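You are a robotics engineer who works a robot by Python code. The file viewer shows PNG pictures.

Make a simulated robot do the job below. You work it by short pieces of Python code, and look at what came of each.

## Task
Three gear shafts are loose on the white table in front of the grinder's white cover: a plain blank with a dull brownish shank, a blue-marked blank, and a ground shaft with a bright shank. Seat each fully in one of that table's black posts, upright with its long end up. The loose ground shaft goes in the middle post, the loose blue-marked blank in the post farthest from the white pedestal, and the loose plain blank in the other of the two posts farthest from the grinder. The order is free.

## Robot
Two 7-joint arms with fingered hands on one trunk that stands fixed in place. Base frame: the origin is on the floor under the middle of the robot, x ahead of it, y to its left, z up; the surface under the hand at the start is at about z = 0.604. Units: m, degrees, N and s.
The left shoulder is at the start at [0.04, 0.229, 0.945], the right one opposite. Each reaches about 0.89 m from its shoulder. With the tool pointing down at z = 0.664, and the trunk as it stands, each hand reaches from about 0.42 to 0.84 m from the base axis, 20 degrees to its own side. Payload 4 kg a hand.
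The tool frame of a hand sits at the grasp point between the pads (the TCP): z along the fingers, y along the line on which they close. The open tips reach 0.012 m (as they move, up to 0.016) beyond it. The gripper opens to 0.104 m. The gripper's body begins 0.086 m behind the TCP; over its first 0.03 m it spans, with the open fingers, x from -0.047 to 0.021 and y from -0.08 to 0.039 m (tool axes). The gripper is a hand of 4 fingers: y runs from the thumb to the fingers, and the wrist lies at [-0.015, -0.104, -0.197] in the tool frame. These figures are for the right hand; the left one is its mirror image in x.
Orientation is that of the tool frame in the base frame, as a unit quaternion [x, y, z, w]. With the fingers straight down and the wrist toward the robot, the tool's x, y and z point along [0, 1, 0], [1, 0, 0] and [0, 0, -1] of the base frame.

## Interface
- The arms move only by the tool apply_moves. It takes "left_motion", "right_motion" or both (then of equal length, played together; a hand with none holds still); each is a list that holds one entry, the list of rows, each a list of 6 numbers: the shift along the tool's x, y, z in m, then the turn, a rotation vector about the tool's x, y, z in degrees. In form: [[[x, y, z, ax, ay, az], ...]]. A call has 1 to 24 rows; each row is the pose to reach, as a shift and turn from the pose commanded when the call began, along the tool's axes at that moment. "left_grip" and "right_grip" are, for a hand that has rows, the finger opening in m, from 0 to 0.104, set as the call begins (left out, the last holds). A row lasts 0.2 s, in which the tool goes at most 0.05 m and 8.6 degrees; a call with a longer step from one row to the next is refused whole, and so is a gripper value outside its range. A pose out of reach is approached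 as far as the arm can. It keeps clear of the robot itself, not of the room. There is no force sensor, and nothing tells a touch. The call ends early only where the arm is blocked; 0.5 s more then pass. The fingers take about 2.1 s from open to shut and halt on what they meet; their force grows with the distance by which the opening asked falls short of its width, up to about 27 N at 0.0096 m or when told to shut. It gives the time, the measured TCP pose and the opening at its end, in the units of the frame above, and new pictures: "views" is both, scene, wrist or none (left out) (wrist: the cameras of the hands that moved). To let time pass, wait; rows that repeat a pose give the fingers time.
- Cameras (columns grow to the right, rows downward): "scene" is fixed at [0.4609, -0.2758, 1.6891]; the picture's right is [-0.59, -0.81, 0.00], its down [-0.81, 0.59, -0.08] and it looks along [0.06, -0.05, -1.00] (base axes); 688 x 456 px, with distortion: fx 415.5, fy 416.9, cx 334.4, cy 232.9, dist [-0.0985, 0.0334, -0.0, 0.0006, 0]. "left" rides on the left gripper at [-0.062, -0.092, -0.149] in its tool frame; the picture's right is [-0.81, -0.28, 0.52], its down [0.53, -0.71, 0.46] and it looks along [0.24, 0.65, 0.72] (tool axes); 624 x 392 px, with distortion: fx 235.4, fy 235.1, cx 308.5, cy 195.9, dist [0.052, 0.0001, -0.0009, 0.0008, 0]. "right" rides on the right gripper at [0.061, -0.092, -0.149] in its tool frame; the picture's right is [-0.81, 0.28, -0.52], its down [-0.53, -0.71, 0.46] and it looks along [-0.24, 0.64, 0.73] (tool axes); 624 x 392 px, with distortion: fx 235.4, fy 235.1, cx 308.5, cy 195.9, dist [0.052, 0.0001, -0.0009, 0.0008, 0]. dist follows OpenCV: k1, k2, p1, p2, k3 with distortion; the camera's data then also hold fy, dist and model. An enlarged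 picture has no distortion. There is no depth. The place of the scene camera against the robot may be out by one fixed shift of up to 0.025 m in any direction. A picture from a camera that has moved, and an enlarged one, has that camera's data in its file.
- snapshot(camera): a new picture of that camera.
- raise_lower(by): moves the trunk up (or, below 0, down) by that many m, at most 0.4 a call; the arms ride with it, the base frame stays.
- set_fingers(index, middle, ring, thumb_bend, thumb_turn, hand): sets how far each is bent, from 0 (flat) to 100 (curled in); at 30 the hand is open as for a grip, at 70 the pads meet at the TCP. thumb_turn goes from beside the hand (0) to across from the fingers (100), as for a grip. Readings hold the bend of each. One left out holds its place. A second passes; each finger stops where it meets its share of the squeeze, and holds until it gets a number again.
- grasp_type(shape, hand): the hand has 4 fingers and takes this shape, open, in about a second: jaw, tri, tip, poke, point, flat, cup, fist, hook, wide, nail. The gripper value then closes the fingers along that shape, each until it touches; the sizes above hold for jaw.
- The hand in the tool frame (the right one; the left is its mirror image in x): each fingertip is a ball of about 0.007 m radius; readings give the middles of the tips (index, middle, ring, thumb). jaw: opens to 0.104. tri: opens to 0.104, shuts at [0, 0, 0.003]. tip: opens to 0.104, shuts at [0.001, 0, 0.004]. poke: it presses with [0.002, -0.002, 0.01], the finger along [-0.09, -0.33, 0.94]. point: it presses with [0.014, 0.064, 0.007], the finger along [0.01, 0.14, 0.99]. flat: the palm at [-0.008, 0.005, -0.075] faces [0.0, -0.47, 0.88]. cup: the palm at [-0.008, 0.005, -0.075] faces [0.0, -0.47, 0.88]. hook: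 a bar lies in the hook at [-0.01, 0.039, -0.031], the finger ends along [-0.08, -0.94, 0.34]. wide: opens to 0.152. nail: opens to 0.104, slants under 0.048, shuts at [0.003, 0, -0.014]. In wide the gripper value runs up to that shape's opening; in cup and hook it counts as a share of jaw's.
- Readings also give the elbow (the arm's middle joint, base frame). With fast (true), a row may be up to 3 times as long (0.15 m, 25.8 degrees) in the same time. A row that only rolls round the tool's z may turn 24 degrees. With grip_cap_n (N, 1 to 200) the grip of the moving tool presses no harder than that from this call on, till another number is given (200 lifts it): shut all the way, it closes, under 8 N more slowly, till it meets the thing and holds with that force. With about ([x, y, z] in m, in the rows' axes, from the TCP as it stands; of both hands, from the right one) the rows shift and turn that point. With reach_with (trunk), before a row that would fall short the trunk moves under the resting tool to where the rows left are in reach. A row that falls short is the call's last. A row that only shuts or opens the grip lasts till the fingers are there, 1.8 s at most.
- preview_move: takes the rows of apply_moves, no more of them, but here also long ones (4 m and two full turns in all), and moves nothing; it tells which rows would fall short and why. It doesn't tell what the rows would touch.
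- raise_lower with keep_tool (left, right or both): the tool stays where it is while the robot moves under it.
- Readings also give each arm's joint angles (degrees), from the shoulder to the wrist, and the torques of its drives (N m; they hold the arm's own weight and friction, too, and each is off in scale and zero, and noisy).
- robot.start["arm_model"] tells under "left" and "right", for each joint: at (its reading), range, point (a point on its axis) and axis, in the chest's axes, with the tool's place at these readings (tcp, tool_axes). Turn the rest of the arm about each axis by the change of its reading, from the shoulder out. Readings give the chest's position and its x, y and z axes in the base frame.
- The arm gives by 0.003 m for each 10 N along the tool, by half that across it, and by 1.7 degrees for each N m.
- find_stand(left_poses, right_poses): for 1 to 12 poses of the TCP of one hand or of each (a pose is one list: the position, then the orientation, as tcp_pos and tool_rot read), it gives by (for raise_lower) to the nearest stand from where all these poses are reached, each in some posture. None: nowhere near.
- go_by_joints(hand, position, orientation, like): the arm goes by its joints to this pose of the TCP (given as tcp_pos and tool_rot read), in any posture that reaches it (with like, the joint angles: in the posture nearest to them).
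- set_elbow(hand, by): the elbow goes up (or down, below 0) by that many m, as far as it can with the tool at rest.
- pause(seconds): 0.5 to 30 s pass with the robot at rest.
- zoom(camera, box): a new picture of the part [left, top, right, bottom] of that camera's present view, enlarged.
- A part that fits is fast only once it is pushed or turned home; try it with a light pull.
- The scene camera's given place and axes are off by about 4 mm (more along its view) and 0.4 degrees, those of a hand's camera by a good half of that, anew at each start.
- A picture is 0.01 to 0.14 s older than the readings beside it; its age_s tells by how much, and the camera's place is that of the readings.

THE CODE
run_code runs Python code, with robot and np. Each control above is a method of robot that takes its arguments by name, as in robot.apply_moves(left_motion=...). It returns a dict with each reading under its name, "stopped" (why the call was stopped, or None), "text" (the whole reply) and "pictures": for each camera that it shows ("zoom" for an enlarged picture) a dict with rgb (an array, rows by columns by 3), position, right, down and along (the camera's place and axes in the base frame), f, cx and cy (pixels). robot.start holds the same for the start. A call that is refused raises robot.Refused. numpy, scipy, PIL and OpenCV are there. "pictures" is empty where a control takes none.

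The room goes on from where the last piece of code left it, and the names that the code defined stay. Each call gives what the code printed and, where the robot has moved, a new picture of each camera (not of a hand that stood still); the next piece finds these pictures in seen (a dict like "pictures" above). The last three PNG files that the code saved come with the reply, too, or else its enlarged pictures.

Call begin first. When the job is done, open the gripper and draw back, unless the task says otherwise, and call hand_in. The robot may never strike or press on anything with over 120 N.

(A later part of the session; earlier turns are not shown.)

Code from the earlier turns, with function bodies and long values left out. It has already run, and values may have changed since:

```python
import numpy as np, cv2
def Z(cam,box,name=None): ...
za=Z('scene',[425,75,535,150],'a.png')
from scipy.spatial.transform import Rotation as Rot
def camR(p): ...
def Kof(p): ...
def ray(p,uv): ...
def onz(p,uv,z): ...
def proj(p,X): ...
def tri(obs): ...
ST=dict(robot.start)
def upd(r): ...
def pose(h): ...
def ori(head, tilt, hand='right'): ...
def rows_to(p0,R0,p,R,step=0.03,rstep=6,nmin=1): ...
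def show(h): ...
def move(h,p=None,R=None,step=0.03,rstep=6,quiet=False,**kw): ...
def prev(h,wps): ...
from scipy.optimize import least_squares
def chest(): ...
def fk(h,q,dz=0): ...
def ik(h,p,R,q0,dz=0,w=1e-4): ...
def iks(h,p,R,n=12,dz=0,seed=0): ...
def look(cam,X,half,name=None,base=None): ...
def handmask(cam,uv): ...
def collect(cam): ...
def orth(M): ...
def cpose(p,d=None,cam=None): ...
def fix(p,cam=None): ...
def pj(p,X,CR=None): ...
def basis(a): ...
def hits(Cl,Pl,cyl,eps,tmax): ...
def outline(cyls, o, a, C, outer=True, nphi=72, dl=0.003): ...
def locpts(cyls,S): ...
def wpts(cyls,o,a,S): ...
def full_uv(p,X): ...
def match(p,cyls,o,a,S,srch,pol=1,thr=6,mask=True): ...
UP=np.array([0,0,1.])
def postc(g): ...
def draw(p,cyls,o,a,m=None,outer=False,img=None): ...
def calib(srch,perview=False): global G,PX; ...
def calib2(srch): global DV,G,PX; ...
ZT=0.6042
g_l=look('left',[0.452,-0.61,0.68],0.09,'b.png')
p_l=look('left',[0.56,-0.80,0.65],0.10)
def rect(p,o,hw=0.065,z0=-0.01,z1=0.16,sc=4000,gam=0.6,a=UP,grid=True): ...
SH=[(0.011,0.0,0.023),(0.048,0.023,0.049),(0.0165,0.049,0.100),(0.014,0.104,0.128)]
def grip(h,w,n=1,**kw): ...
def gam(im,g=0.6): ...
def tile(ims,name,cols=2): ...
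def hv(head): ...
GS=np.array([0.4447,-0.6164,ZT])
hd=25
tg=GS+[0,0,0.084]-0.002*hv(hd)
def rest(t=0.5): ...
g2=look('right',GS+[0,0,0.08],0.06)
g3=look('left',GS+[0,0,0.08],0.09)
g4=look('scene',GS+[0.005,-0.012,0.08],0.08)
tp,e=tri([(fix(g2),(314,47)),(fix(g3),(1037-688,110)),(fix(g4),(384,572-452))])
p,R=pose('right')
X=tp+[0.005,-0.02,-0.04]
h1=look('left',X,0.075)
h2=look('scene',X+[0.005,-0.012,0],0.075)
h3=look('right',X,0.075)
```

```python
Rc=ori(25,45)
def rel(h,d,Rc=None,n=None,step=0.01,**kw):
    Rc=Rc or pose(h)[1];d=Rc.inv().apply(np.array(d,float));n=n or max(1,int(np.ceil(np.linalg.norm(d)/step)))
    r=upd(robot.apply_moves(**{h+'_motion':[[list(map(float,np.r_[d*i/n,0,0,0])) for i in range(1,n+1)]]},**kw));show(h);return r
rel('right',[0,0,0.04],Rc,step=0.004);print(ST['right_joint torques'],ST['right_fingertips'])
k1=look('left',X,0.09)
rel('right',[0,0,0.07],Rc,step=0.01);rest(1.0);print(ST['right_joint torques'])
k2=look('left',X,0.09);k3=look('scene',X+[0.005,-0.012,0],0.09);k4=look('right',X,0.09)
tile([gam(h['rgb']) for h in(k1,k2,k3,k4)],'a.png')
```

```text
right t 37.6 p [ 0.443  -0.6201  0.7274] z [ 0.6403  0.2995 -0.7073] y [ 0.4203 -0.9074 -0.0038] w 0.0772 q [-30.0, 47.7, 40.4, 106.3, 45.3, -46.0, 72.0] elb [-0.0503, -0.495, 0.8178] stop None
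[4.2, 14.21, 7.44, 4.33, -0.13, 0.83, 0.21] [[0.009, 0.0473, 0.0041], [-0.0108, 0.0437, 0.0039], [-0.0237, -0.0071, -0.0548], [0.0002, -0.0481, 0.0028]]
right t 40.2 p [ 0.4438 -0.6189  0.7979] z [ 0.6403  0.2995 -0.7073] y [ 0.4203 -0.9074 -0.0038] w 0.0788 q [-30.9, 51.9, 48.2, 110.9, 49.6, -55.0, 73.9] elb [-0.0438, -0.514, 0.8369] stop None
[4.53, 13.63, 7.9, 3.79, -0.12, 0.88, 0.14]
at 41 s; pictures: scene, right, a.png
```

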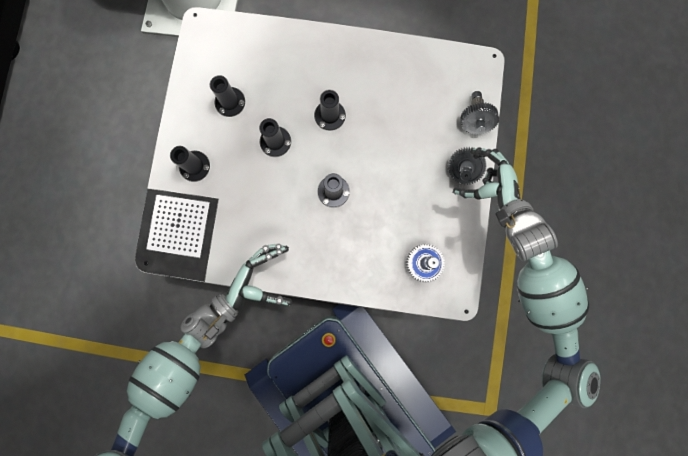

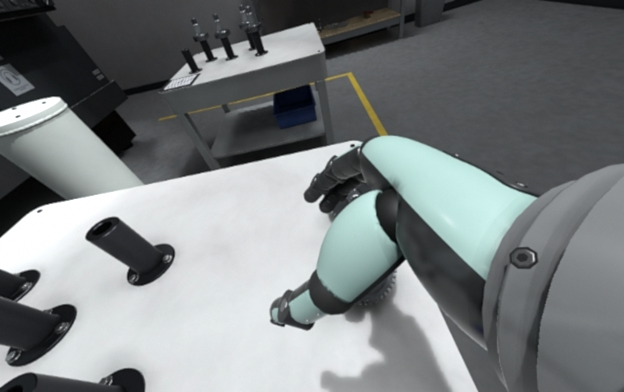

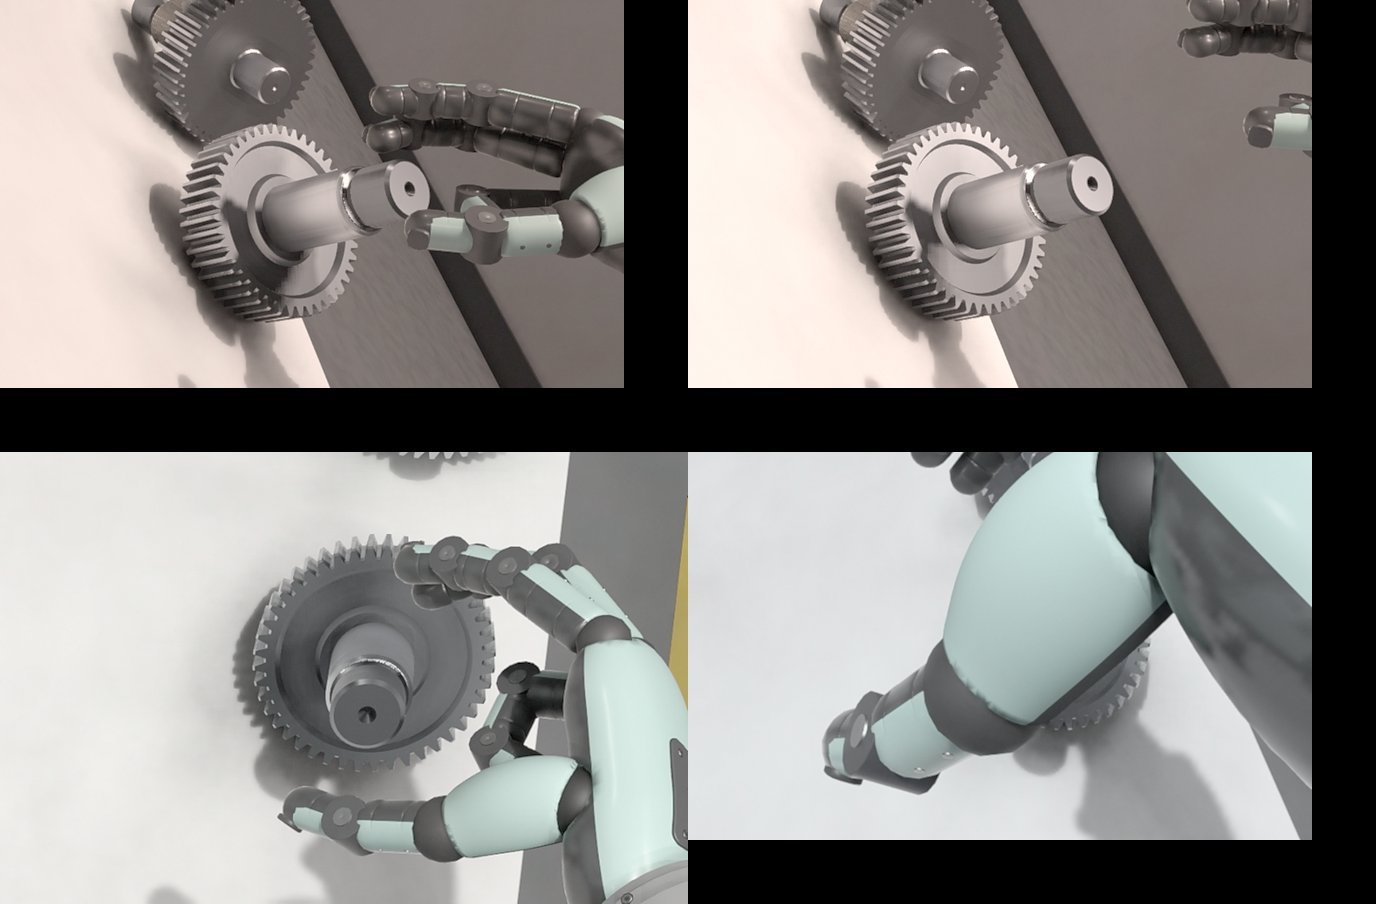

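```python
def unit(v): v=np.array(v,float);return v/np.linalg.norm(v)
def fitshaft(pics,o,a,srchs=(10,6,3),cyls=None,use=None,prior=None,verbose=True,mask=True):
    cyls=cyls or SH;o=np.array(o,float);a=unit(a)
    for srch in srchs:
        obs=[]
        for p in pics:
            S=outline(cyls,o,a,cpose(p)[0],False,nphi=60,dl=0.002)
            if use is not None: S=S[use(S,p)]
            S,m,n=match(p,cyls,o,a,S,srch,0,4,mask);X=wpts(cyls,o,a,S)
            obs.append((p,(X-o)@basis(a),m,n,np.where(S[:,0]==1,0.5,1.0)))
        B=basis(a);c=o+0.06*a
        def tr(x):
            R=Rot.from_rotvec(B[:,:2]@x[3:5]).as_matrix();return c+x[:3]-0.06*R@a,R@B
        def f(x):
            oo,BB=tr(x);r=[]
            for p,L,m,n,w in obs:
                X=oo+L@BB.T;C,R=cpose(p);r.append(w*((pj(p,X)-m)*n).sum(1)/p['f']*((X-C)@R[:,2])*1000)
            r=np.concatenate(r);cc=max(0.25,srch/14);r=np.sign(r)*cc*np.sqrt(np.log1p((r/cc)**2))
            return np.r_[r,x[:3]*20,x[3:]*1,prior(oo,BB[:,2]) if prior else []]
        s=least_squares(f,np.zeros(5),x_scale=[1e-3]*3+[1e-2]*2,max_nfev=30);o,BB=tr(s.x);a=BB[:,2]
    if verbose: print('o',o,'a',a,'tilt',round(np.degrees(np.arccos(a[2])),2),'head',round(np.degrees(np.arctan2(a[1],a[0])),1),'top',o+0.128*a,'n',[len(b[1]) for b in obs],'med',np.median(abs(s.fun)).round(3))
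    return o,a,[b[2] for b in obs]
tp,e=tri([(fix(k2),(1092-688,184)),(fix(k3),(367,715-452))]);print(tp,e)
gc,e=tri([(fix(k2),(965-688,217)),(fix(k3),(375,657-452))]);print(gc,e)
a=unit(tp-gc);o=tp-0.128*a
o,a,ms=fitshaft([k2,k3],o,a)
tile([gam(draw(p,SH,o,a,m)) for p,m in zip([k2,k3],ms)],'a.png')
```

```text
[ 0.4371 -0.6446  0.7154] [0.0015456439248183464, 0.0015456439248183727]
[ 0.4541 -0.6898  0.6461] [0.002029926456424753, 0.0020299264564247587]
o [ 0.464  -0.7164  0.6098] a [-0.1943  0.5458  0.8151] tilt 35.4 head 109.6 top [ 0.4391 -0.6466  0.7141] n [208, 164] med 0.205
at 41 s; pictures: a.png
```

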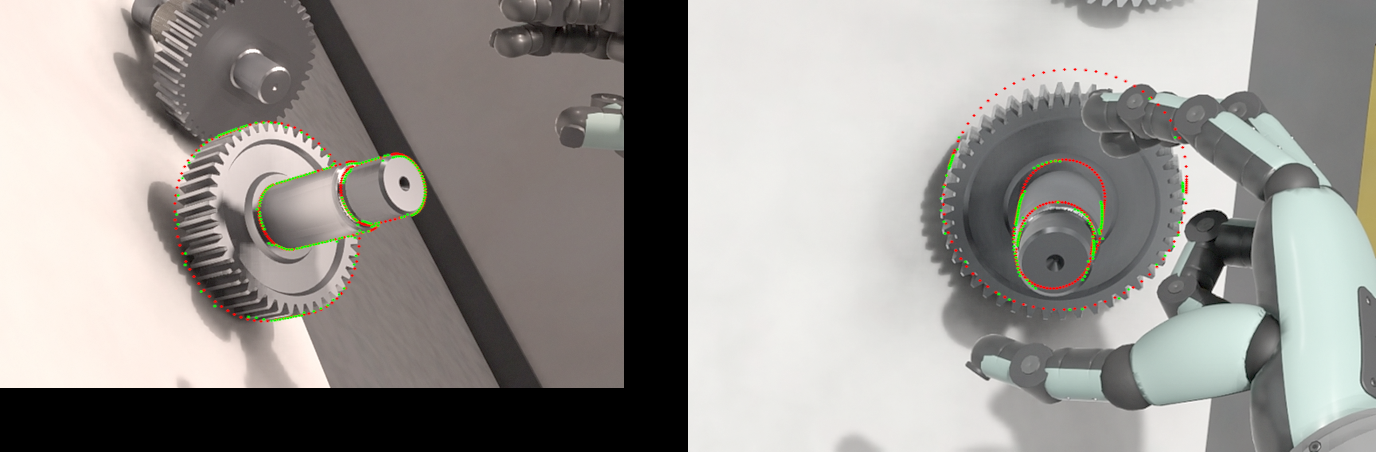

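```python
prev('right',[([0.40,-0.63,0.84],ori(15,45)),([0.32,-0.64,0.83],ori(-8,45))])
move('right',[0.42,-0.625,0.84],ori(20,45));move('right',[0.33,-0.64,0.83],ori(-8,45));rest()
X=np.array([0.452,-0.68,0.665])
k2=look('left',X,0.075);k3=look('scene',X+[0.005,-0.012,0],0.075);k4=look('right',X,0.075)
pr1=look('right',[0.545,-0.805,0.645],0.085);ps1=look('scene',[0.55,-0.817,0.645],0.085)
tile([gam(h['rgb']) for h in(k2,k3,k4,pr1)],'a.png')
```

```text
every row is in reach
right fingertips at the last pose, as now bent (base frame): [[0.322, -0.69, 0.833], [0.309, -0.688, 0.821], [0.264, -0.628, 0.852], [0.328, -0.595, 0.828]]
right t 42.0 p [ 0.4196 -0.6254  0.8414] z [ 0.6647  0.2413 -0.7071] y [ 0.3456 -0.9384  0.0047] w 0.0788 q [-31.6, 50.9, 56.0, 116.4, 48.3, -63.8, 77.4] elb [-0.0494, -0.5125, 0.8382] stop None
right t 44.1 p [ 0.3302 -0.6392  0.8263] z [ 0.7006 -0.1002 -0.7065] y [-0.1423 -0.9898 -0.0007] w 0.0789 q [-34.3, 39.5, 58.3, 132.2, 23.5, -81.8, 100.7] elb [-0.0878, -0.4657, 0.7987] stop None
at 45 s; pictures: scene, right, a.png
```

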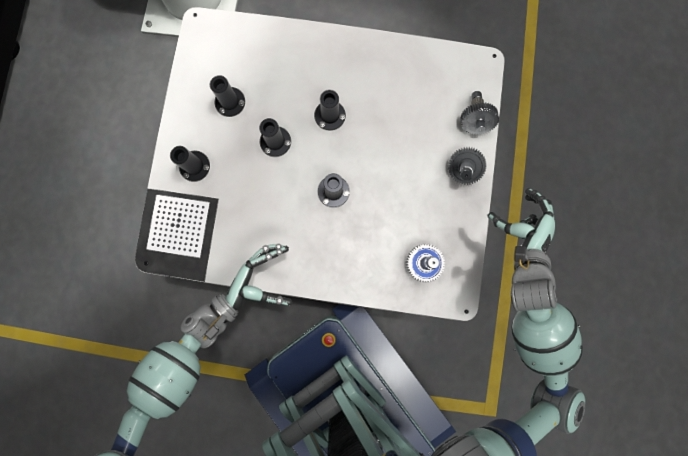

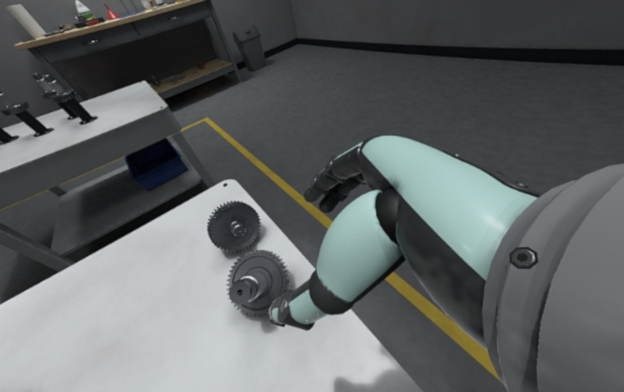

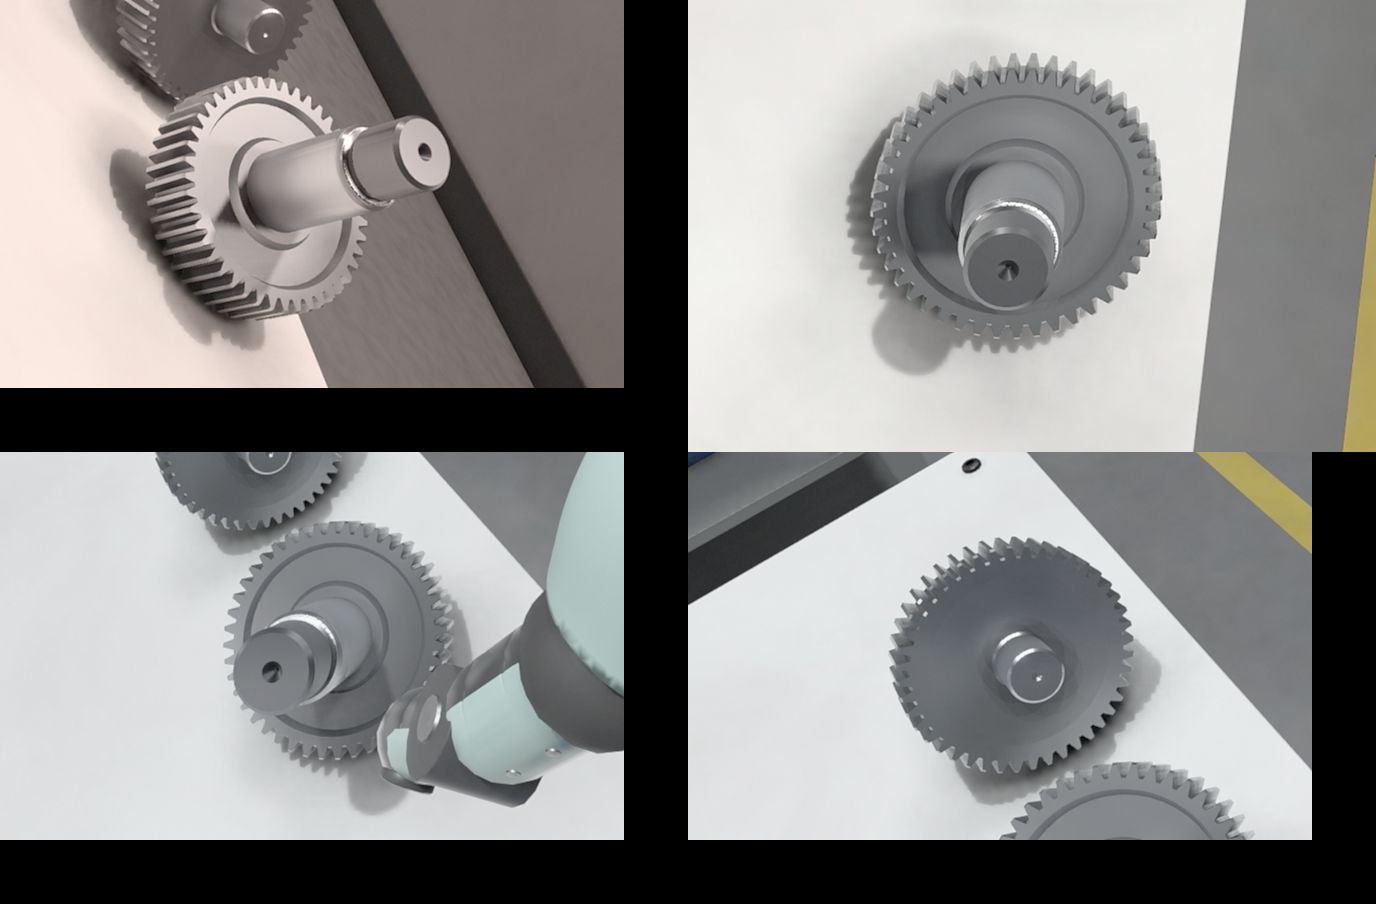

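```python
tp,e=tri([(fix(k2),(425,151.5)),(fix(k3),(1008-688,270)),(fix(k4),(271,671.5-452))]);print(tp,e)
gc,e=tri([(fix(k2),(276,191)),(fix(k3),(1016-688,205)),(fix(k4),(335,636-452))]);print(gc,e,np.linalg.norm(tp-gc))
a=unit(tp-gc);o=tp-0.128*a;print(o,a,np.degrees(np.arccos(a[2])))
o,a,ms=fitshaft([k2,k3,k4],o,a,srchs=(6,4,3))
go,ga=o,a
pt,e=tri([(fix(za),(341.5,330)),(fix(g_l),(275,64)),(fix(pr1),(1038-688,678-452))]);print(pt,e)
pa=np.r_[np.cos(np.radians(23.5))*hv(-41)[:2],-np.sin(np.radians(23.5))]
po,pa,ms2=fitshaft([ps1,pr1,p_l],pt,pa,srchs=(10,6,3))
tile([gam(draw(p,SH,go,ga)) for p in [k2,k3,k4]]+[gam(draw(p,SH,po,pa)) for p in [ps1,pr1,p_l]],'a.png')
```

```text
[ 0.4373 -0.644   0.7159] [0.0016367928185165512, 0.0017767294009235215, 0.00044251265341139074]
[ 0.4531 -0.6866  0.6497] [0.0022669596159299206, 0.0019958744669684287, 0.0005865184414752846] 0.08023972005116668
[ 0.4625 -0.7119  0.6103] [-0.1969  0.5306  0.8244] 34.468344478434474
o [ 0.4605 -0.7122  0.6089] a [-0.1809  0.5299  0.8285] tilt 34.05 head 108.9 top [ 0.4373 -0.6444  0.7149] n [129, 204, 172] med 0.245
[ 0.5068 -0.7699  0.6663] [0.0007186549476529796, 0.00021726275810673263, 0.0005533819421447766]
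o [ 0.5073 -0.7697  0.6676] a [ 0.6769 -0.6169 -0.4016] tilt 113.68 head -42.3 top [ 0.5939 -0.8487  0.6162] n [175, 130, 161] med 0.22
at 45 s; pictures: a.png
```

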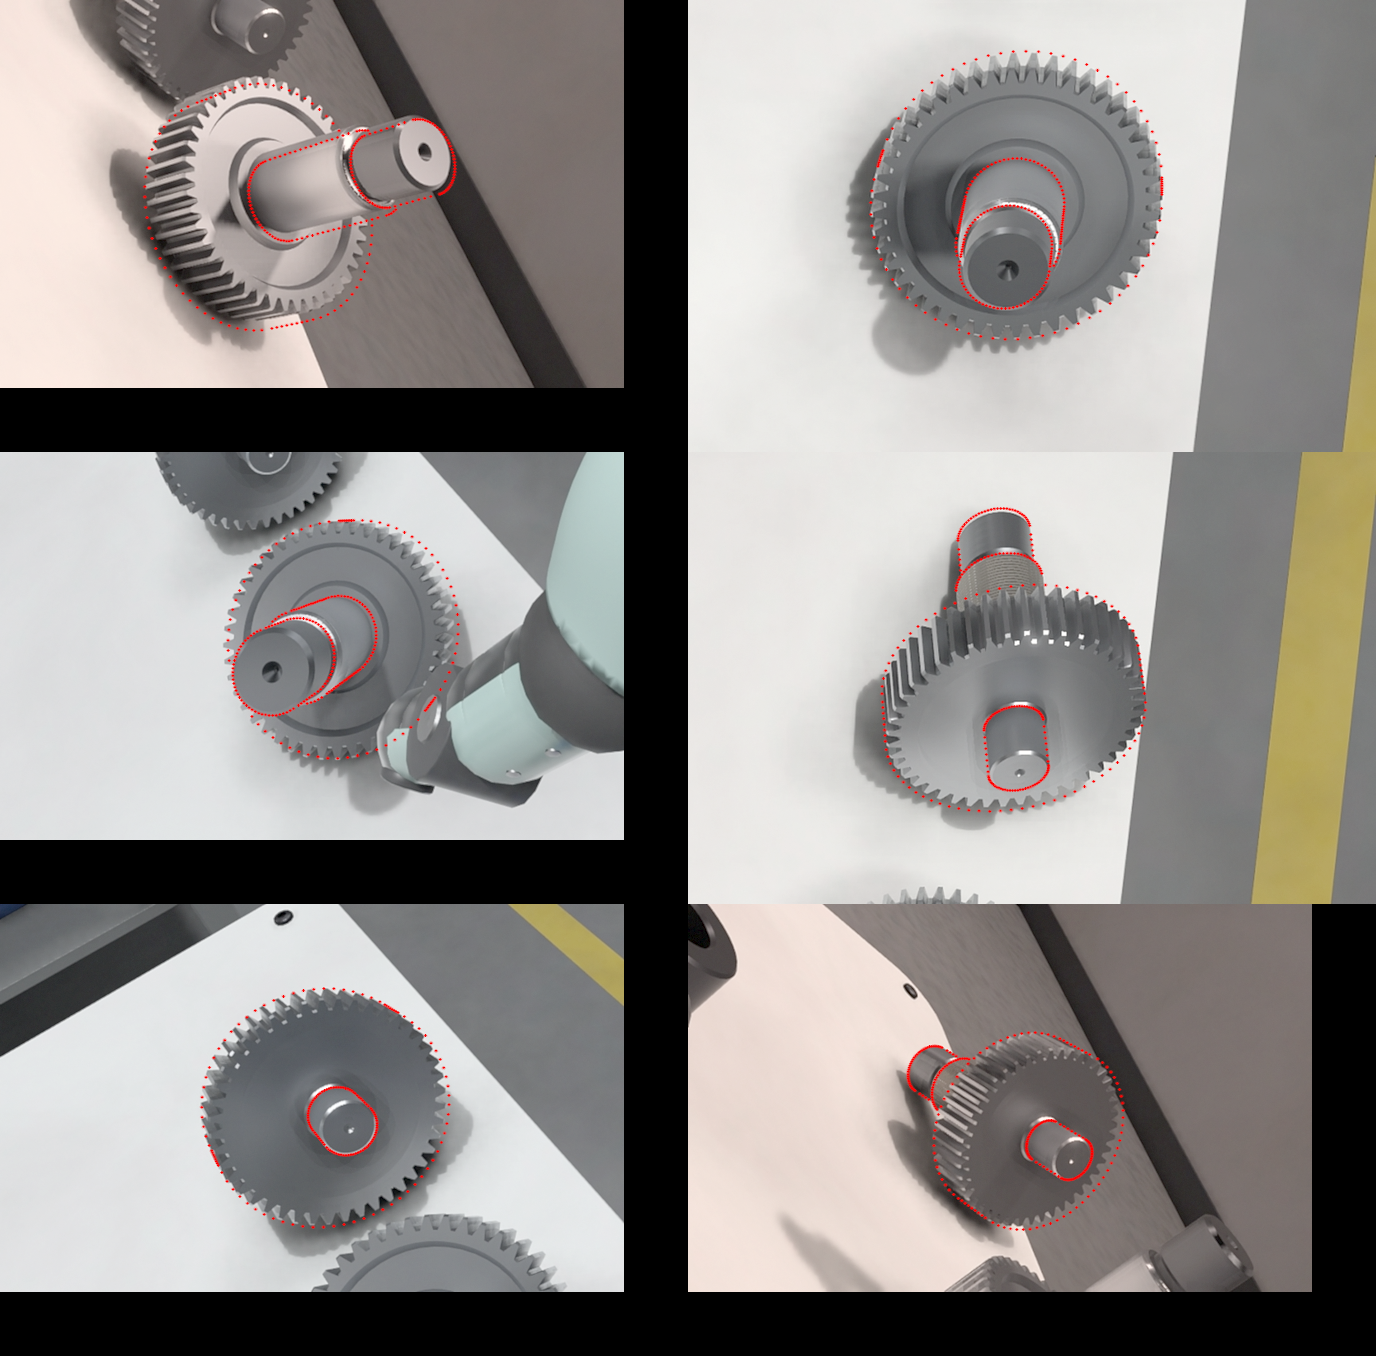

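```python
SH=[(0.011,0.0,0.025),(0.048,0.025,0.049),(0.0165,0.049,0.100),(0.014,0.104,0.128)]
def minrot(a,b):
    c=np.cross(a,b);s=np.linalg.norm(c);return Rot.from_rotvec(c/max(s,1e-12)*np.arctan2(s,a@b))
def fine(h,p,R,tol=0.0008,n=2):
    for i in range(n+1):
        rest(0.5);p0,R0=pose(h);e=np.linalg.norm(p0-p);ea=np.degrees((R0.inv()*R).magnitude())
        if (e<tol and ea<0.4) or i==n or e>0.007 or ea>2: break
        move(h,p,R,quiet=True)
    print('fine err mm',((p0-p)*1000).round(1),'deg',round(ea,2),'tq',ST[h+'_joint torques'])
Rt=minrot(UP,ga);hd=40
gR=Rt*ori(hd,45);gp=go+0.084*ga-0.002*Rt.apply(hv(hd))
piv=go+0.0105*unit(-UP+ga*ga[2]);print(gp,piv)
upR=ori(hd,45);upp=piv+Rt.inv().apply(gp-piv)
prev('right',[(gp+0.13*ga+[0,0,0.03],gR),(gp+0.07*ga,gR),(gp,gR),(upp,upR),(upp+[0,0,0.15],upR)])
move('right',gp+0.12*ga+[0,0,0.04],gR)
move('right',gp+0.075*ga,gR,step=0.015);fine('right',gp+0.075*ga,gR)
def chk(o,a,cams=('left','scene','right'),half=0.085,name='a.png',at=0.075):
    X=o+at*a;ps=[look(c,X+(np.array([0.005,-0.012,0]) if c=='scene' else 0),half) for c in cams]
    tile([gam(draw(p,SH,o,a)) for p in ps],name);return ps
ps=chk(go,ga)
```

```text
[ 0.4437 -0.6688  0.6789] [ 0.4577 -0.704   0.603 ]
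every row is in reach
right fingertips at the last pose, as now bent (base frame): [[0.498, -0.746, 0.841], [0.488, -0.754, 0.828], [0.413, -0.747, 0.859], [0.431, -0.678, 0.836]]
right t 47.0 p [ 0.4222 -0.6051  0.8183] z [ 0.6838  0.0411 -0.7285] y [ 0.5917 -0.6155  0.5207] w 0.0789 q [-51.3, 50.7, 53.6, 119.2, 31.1, -27.6, 65.2] elb [-0.1032, -0.5105, 0.8747] stop None
right t 48.8 p [ 0.4309 -0.6295  0.7395] z [ 0.6857  0.0402 -0.7268] y [ 0.5902 -0.6153  0.5227] w 0.0789 q [-43.3, 48.9, 40.7, 107.5, 25.5, -17.2, 63.4] elb [-0.0897, -0.4995, 0.8433] stop None
fine err mm [-0.4 -1.5  0.7] deg 0.36 tq [2.82, 11.66, 7.75, 3.65, -0.1, 0.85, 0.19]
at 51 s; pictures: scene, right, a.png
```

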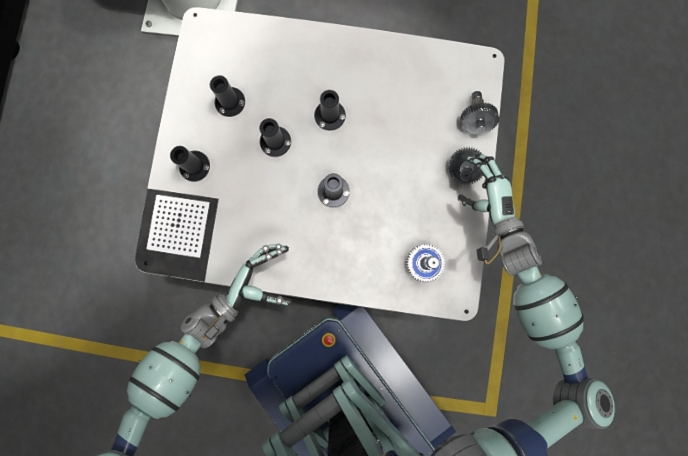

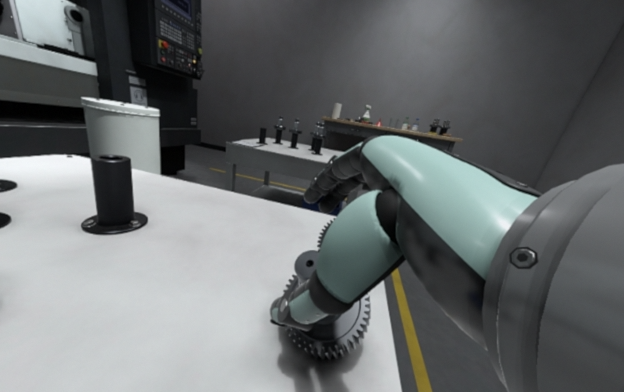

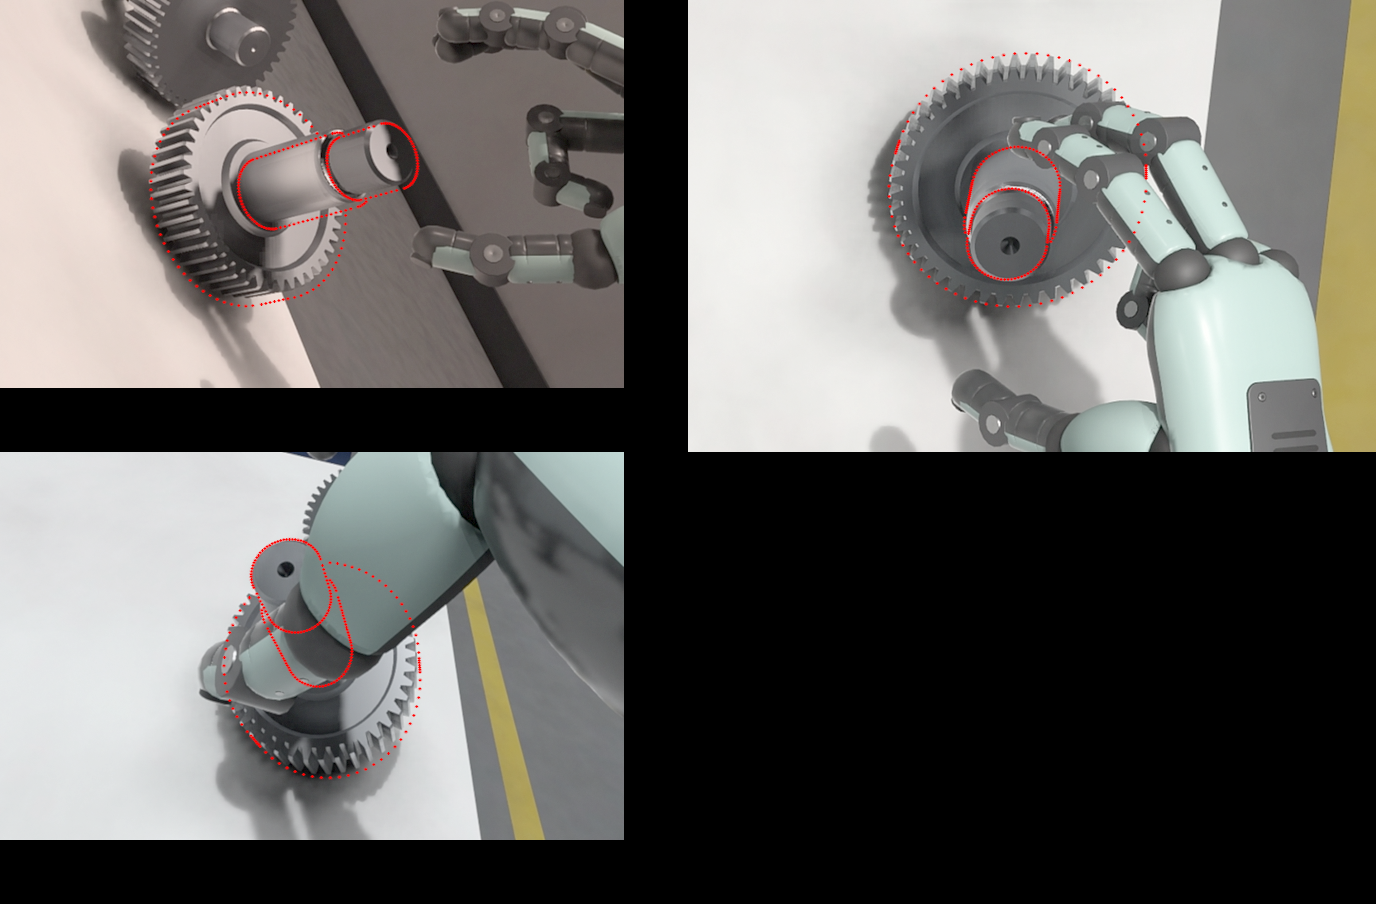

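```python
move('right',gp+0.035*ga,gR,step=0.006);rest();show('right');print(ST['right_joint torques'])
ps=chk(go,ga)
```

```text
right t 53.2 p [ 0.4376 -0.6519  0.7093] z [ 0.6829  0.0434 -0.7292] y [ 0.5937 -0.6146  0.5194] w 0.0789 q [-40.0, 50.5, 35.6, 99.3, 25.6, -11.2, 62.5] elb [-0.0757, -0.5044, 0.841] stop None
right t 53.7 p [ 0.4376 -0.6518  0.7094] z [ 0.6828  0.0383 -0.7296] y [ 0.5914 -0.6154  0.5211] w 0.0789 q [-40.0, 50.5, 35.6, 99.3, 25.5, -11.3, 62.5] elb [-0.0757, -0.5044, 0.841] stop None
[3.04, 12.16, 7.87, 3.69, -0.02, 0.89, 0.17]
at 54 s; pictures: scene, right, a.png
```

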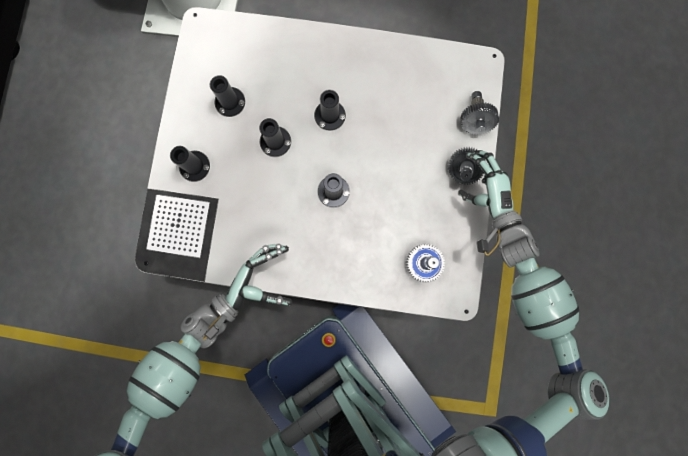

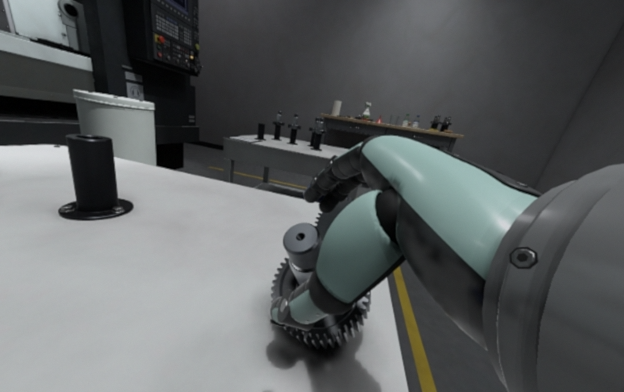

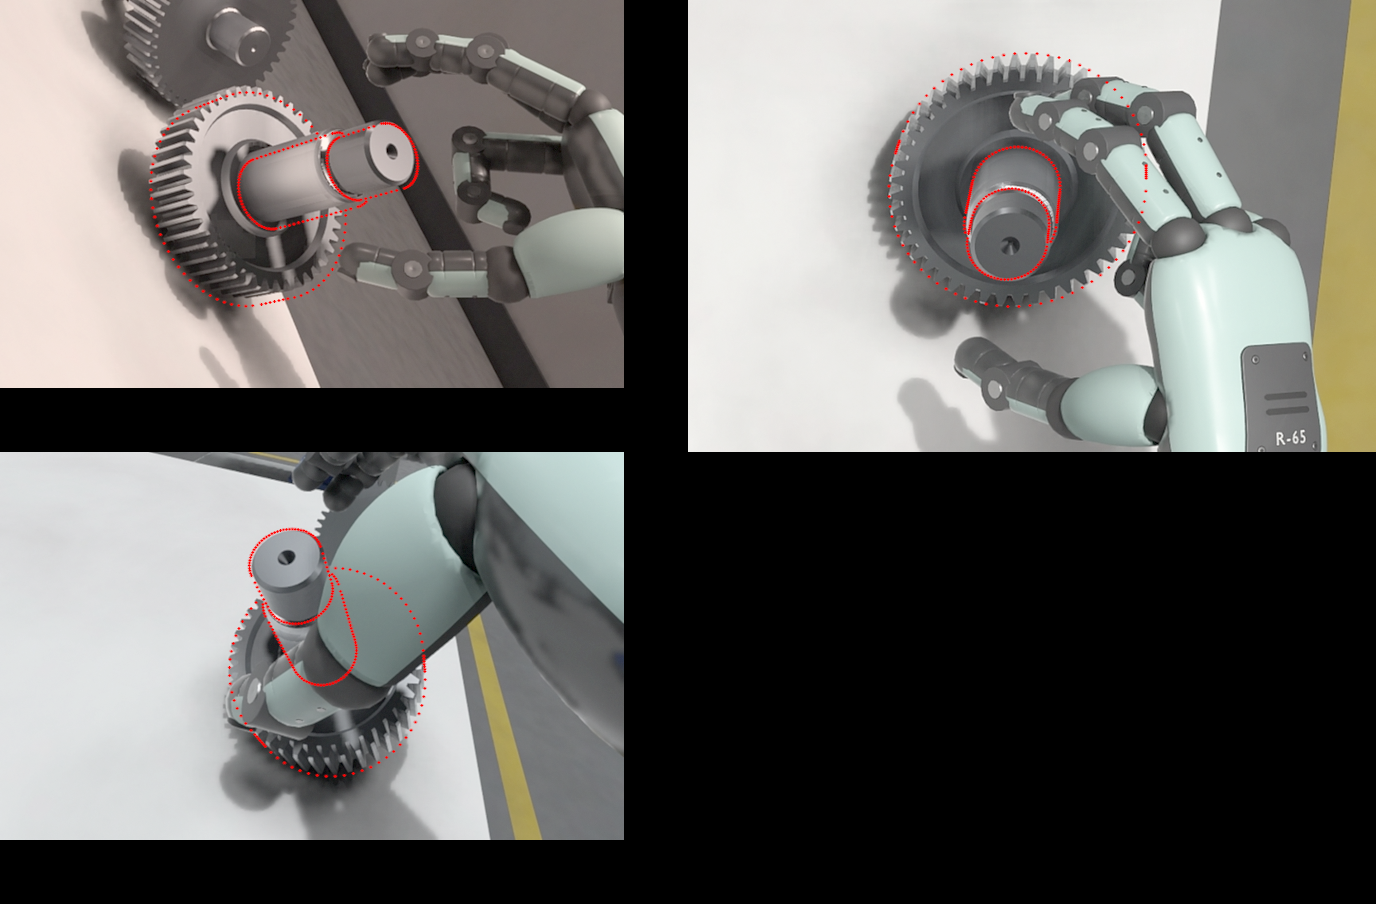

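```python
move('right',gp,gR,step=0.006);fine('right',gp,gR)
grip('right',0.046);rest()
ps=chk(go,ga,half=0.06)
p,R=pose('right');T=p+R.apply(ST['right_fingertips'])-go
print('along',T@ga,'h',T@Rt.apply(hv(hd)),'y',T@gR.apply([0,1,0]))
```

```text
right t 55.4 p [ 0.4437 -0.669   0.6758] z [ 0.6823  0.0451 -0.7297] y [ 0.5946 -0.615   0.5179] w 0.0789 q [-35.4, 51.7, 29.6, 90.9, 25.5, -5.4, 61.9] elb [-0.0551, -0.5105, 0.8333] stop None
fine err mm [-0.2  1.5 -0.4] deg 0.32 tq [3.75, 13.55, 7.67, 3.07, 0.02, 0.98, 0.18]
right w 0.0461 bend [52.0, 53.0, 95.0, 52.0, 100.0] tips [[0.0076, 0.03, 0.0038], [-0.0083, 0.0303, 0.0043], [-0.0237, -0.0071, -0.0548], [-0.0003, -0.0305, 0.0028]] None
along [0.0875 0.0759 0.1064 0.0823] h [ 0.0068 -0.004  -0.0567  0.0006] y [ 0.0288  0.0291 -0.0085 -0.0317]
at 60 s; pictures: scene, right, a.png
```

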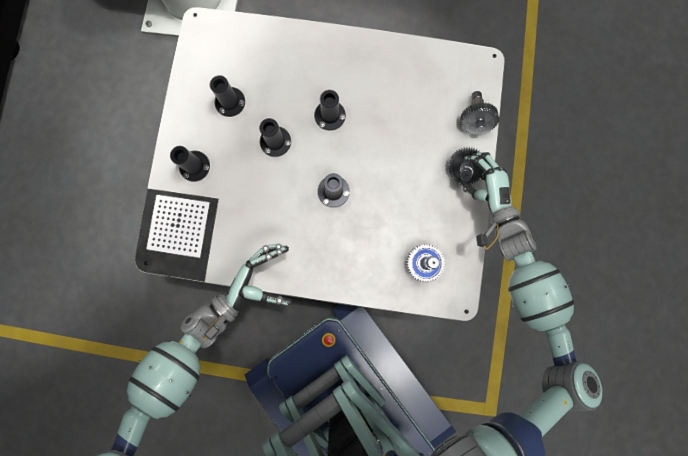

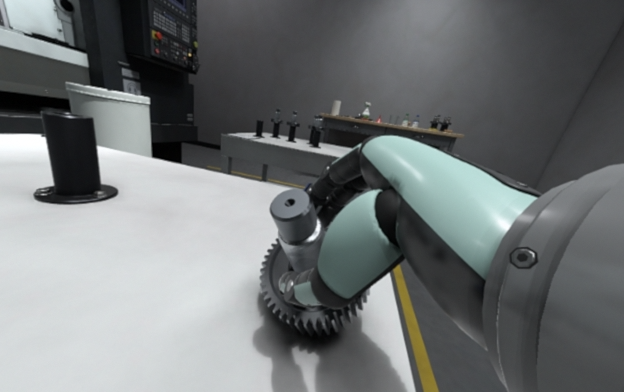

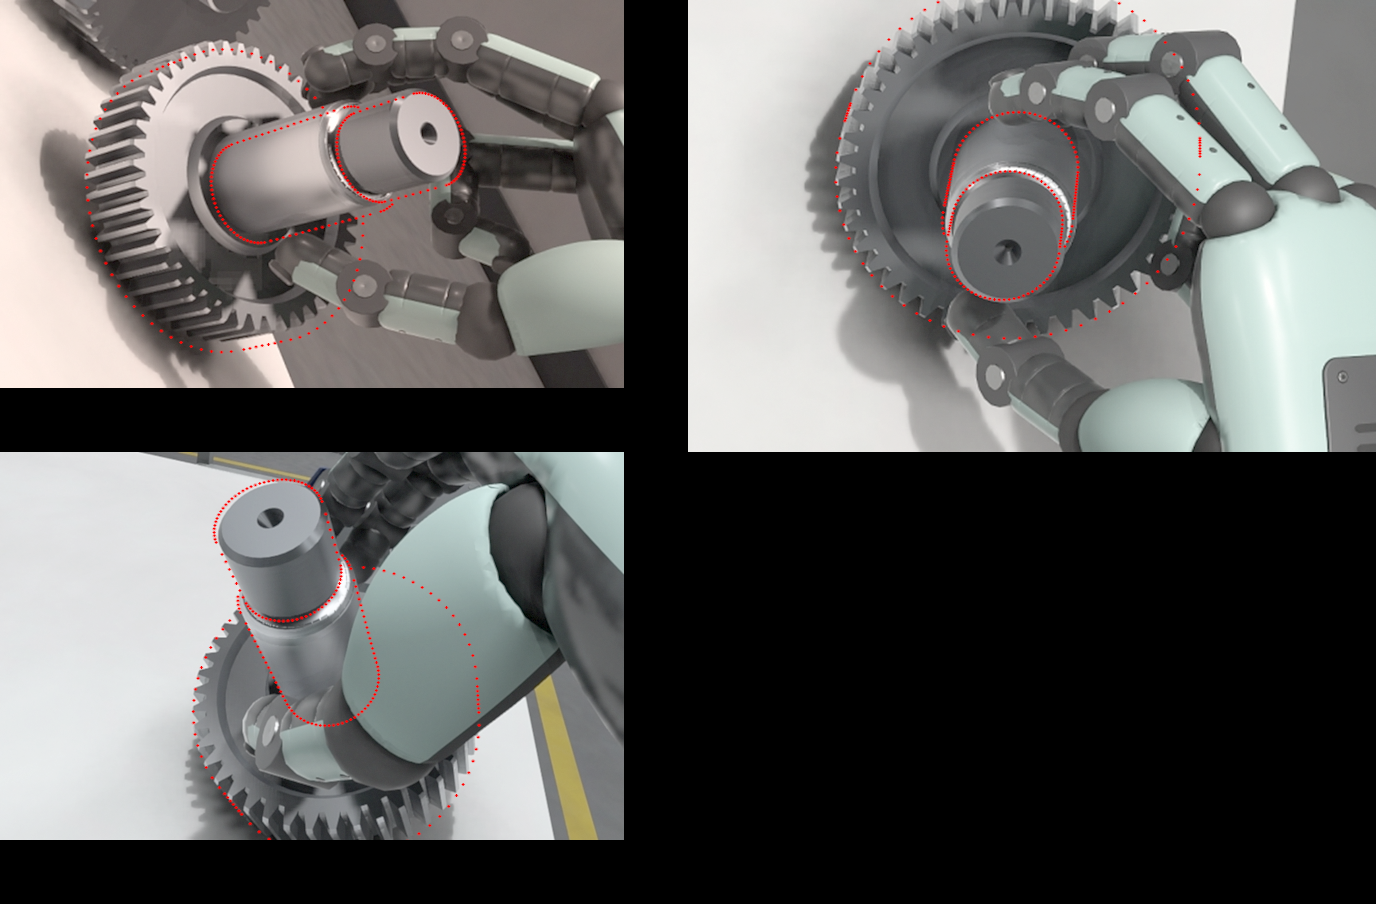

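```python
tq0=np.array(ST['right_joint torques'])
grip('right',0.0);rest(1.0);show('right');print(ST['right_fingertips'],ST['right_joint torques'])
ps=chk(go,ga,half=0.06)
```

```text
right w 0.025 bend [60.0, 60.0, 98.0, 59.0, 100.0] tips [[0.0079, 0.0195, 0.0044], [-0.0088, 0.0204, 0.0036], [-0.0254, -0.0069, -0.0594], [-0.0001, -0.0195, 0.0024]] None
right t 62.5 p [ 0.4443 -0.6672  0.6784] z [ 0.688   0.0356 -0.7248] y [ 0.5877 -0.6132  0.5278] w 0.0238 q [-35.2, 51.2, 30.0, 91.5, 25.1, -5.8, 61.5] elb [-0.0548, -0.5072, 0.8321] stop None
[[0.01, 0.0197, 0.0045], [-0.0088, 0.0204, 0.0036], [-0.0251, -0.0045, -0.0657], [0.0003, -0.0196, 0.0019]] [4.03, 13.72, 6.97, 4.32, 0.05, 1.01, 0.19]
at 63 s; pictures: scene, right, a.png
```

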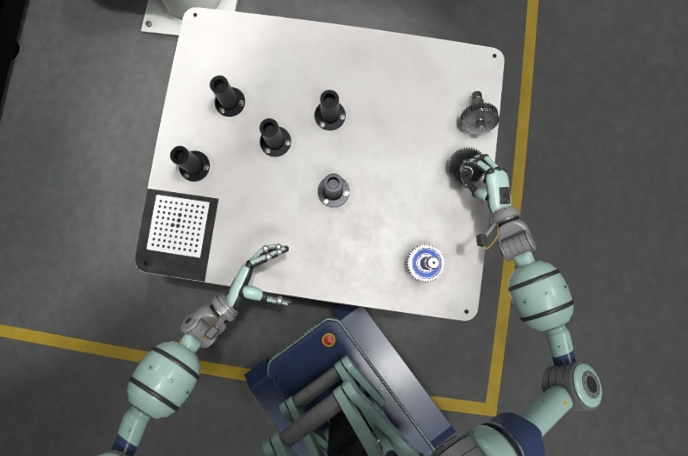

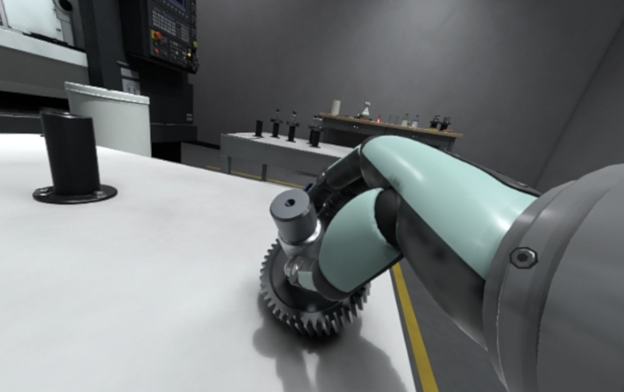

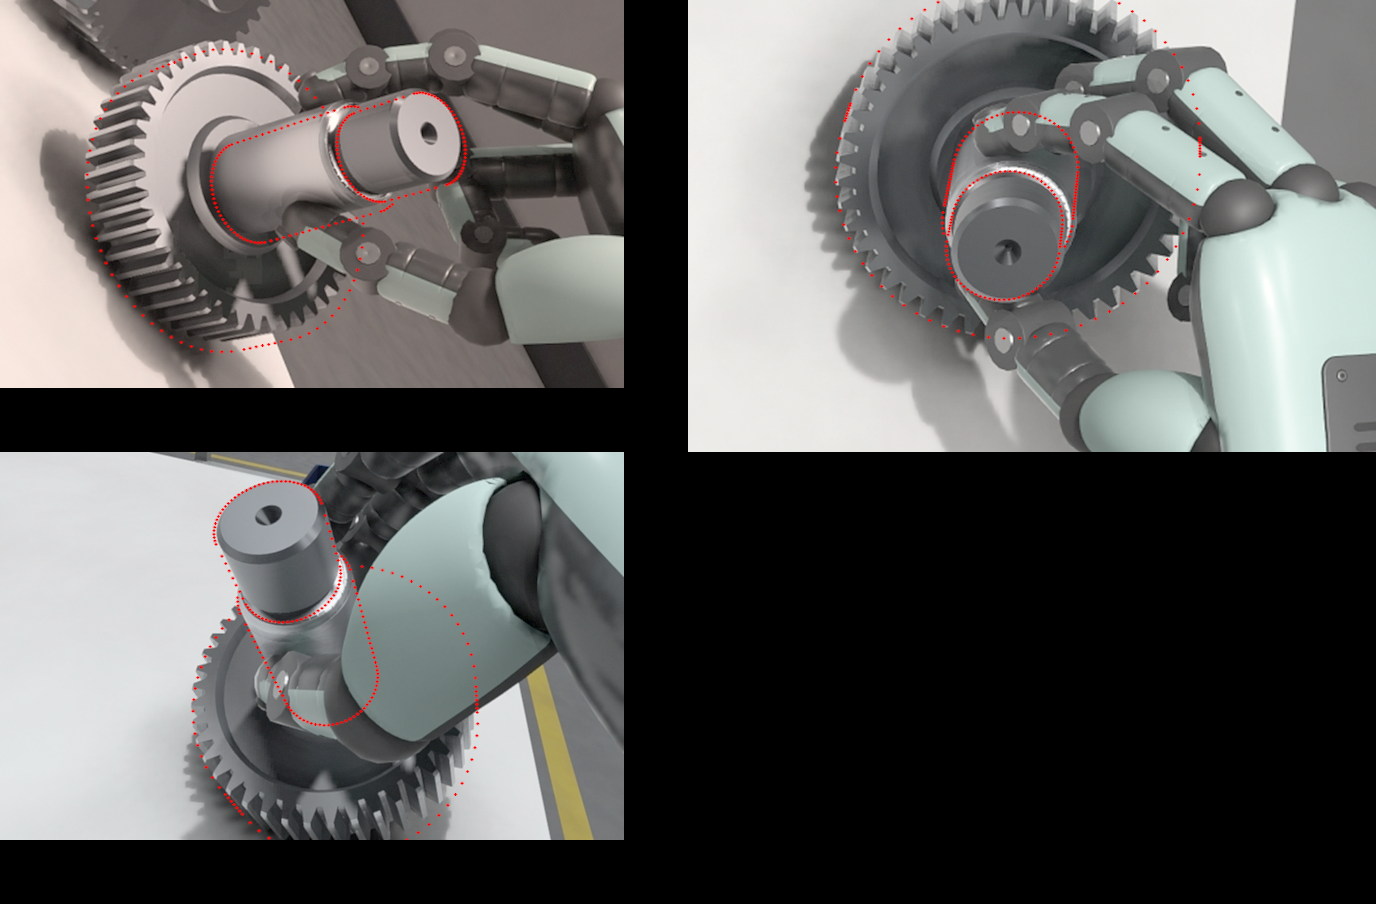

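```python
def path(h,poses,ref=None,**kw):
    p0,R0=ref or pose(h)
    rows=[list(map(float,np.r_[R0.inv().apply(np.array(p)-p0),(R0.inv()*R).as_rotvec(degrees=True)])) for p,R in poses]
    r=upd(robot.apply_moves(**{h+'_motion':[rows]},**kw));show(h);return r
def arc(p0,R0,piv,rv,n,lift=0):
    out=[]
    for i in range(1,n+1):
        Q=Rot.from_rotvec(np.array(rv)*i/n);out.append((piv+Q.apply(p0-piv)+[0,0,lift*i/n],Q*R0))
    return out
p0,R0=pose('right')
inh_o=R0.inv().apply(go-p0);inh_a=R0.inv().apply(ga)
def held():
    p,R=pose('right');return p+R.apply(inh_o),R.apply(inh_a)
path('right',arc(p0,R0,piv,Rt.inv().as_rotvec(),16,lift=0.001));rest()
print(ST['right_fingertips'],ST['right_joint torques']);o,a=held();print(o,a)
ps=chk(o,a,half=0.08,at=0.06)
```

```text
right t 66.1 p [ 0.4599 -0.7155  0.6889] z [ 0.5458  0.4585 -0.7013] y [ 0.6438 -0.7652  0.0008] w 0.0227 q [-66.9, 87.6, 29.5, 66.7, 12.4, 19.5, 139.6] elb [0.0503, -0.5746, 0.9899] stop None
[[0.0102, 0.0188, 0.0036], [-0.0087, 0.0205, 0.0023], [-0.0256, -0.0041, -0.0658], [0.0009, -0.0208, 0.0028]] [8.32, 8.55, 8.03, -3.53, 0.72, 0.35, 0.28]
[ 0.4609 -0.7154  0.6045] [-0.0001 -0.0057  1.    ]
at 67 s; pictures: scene, right, a.png
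```

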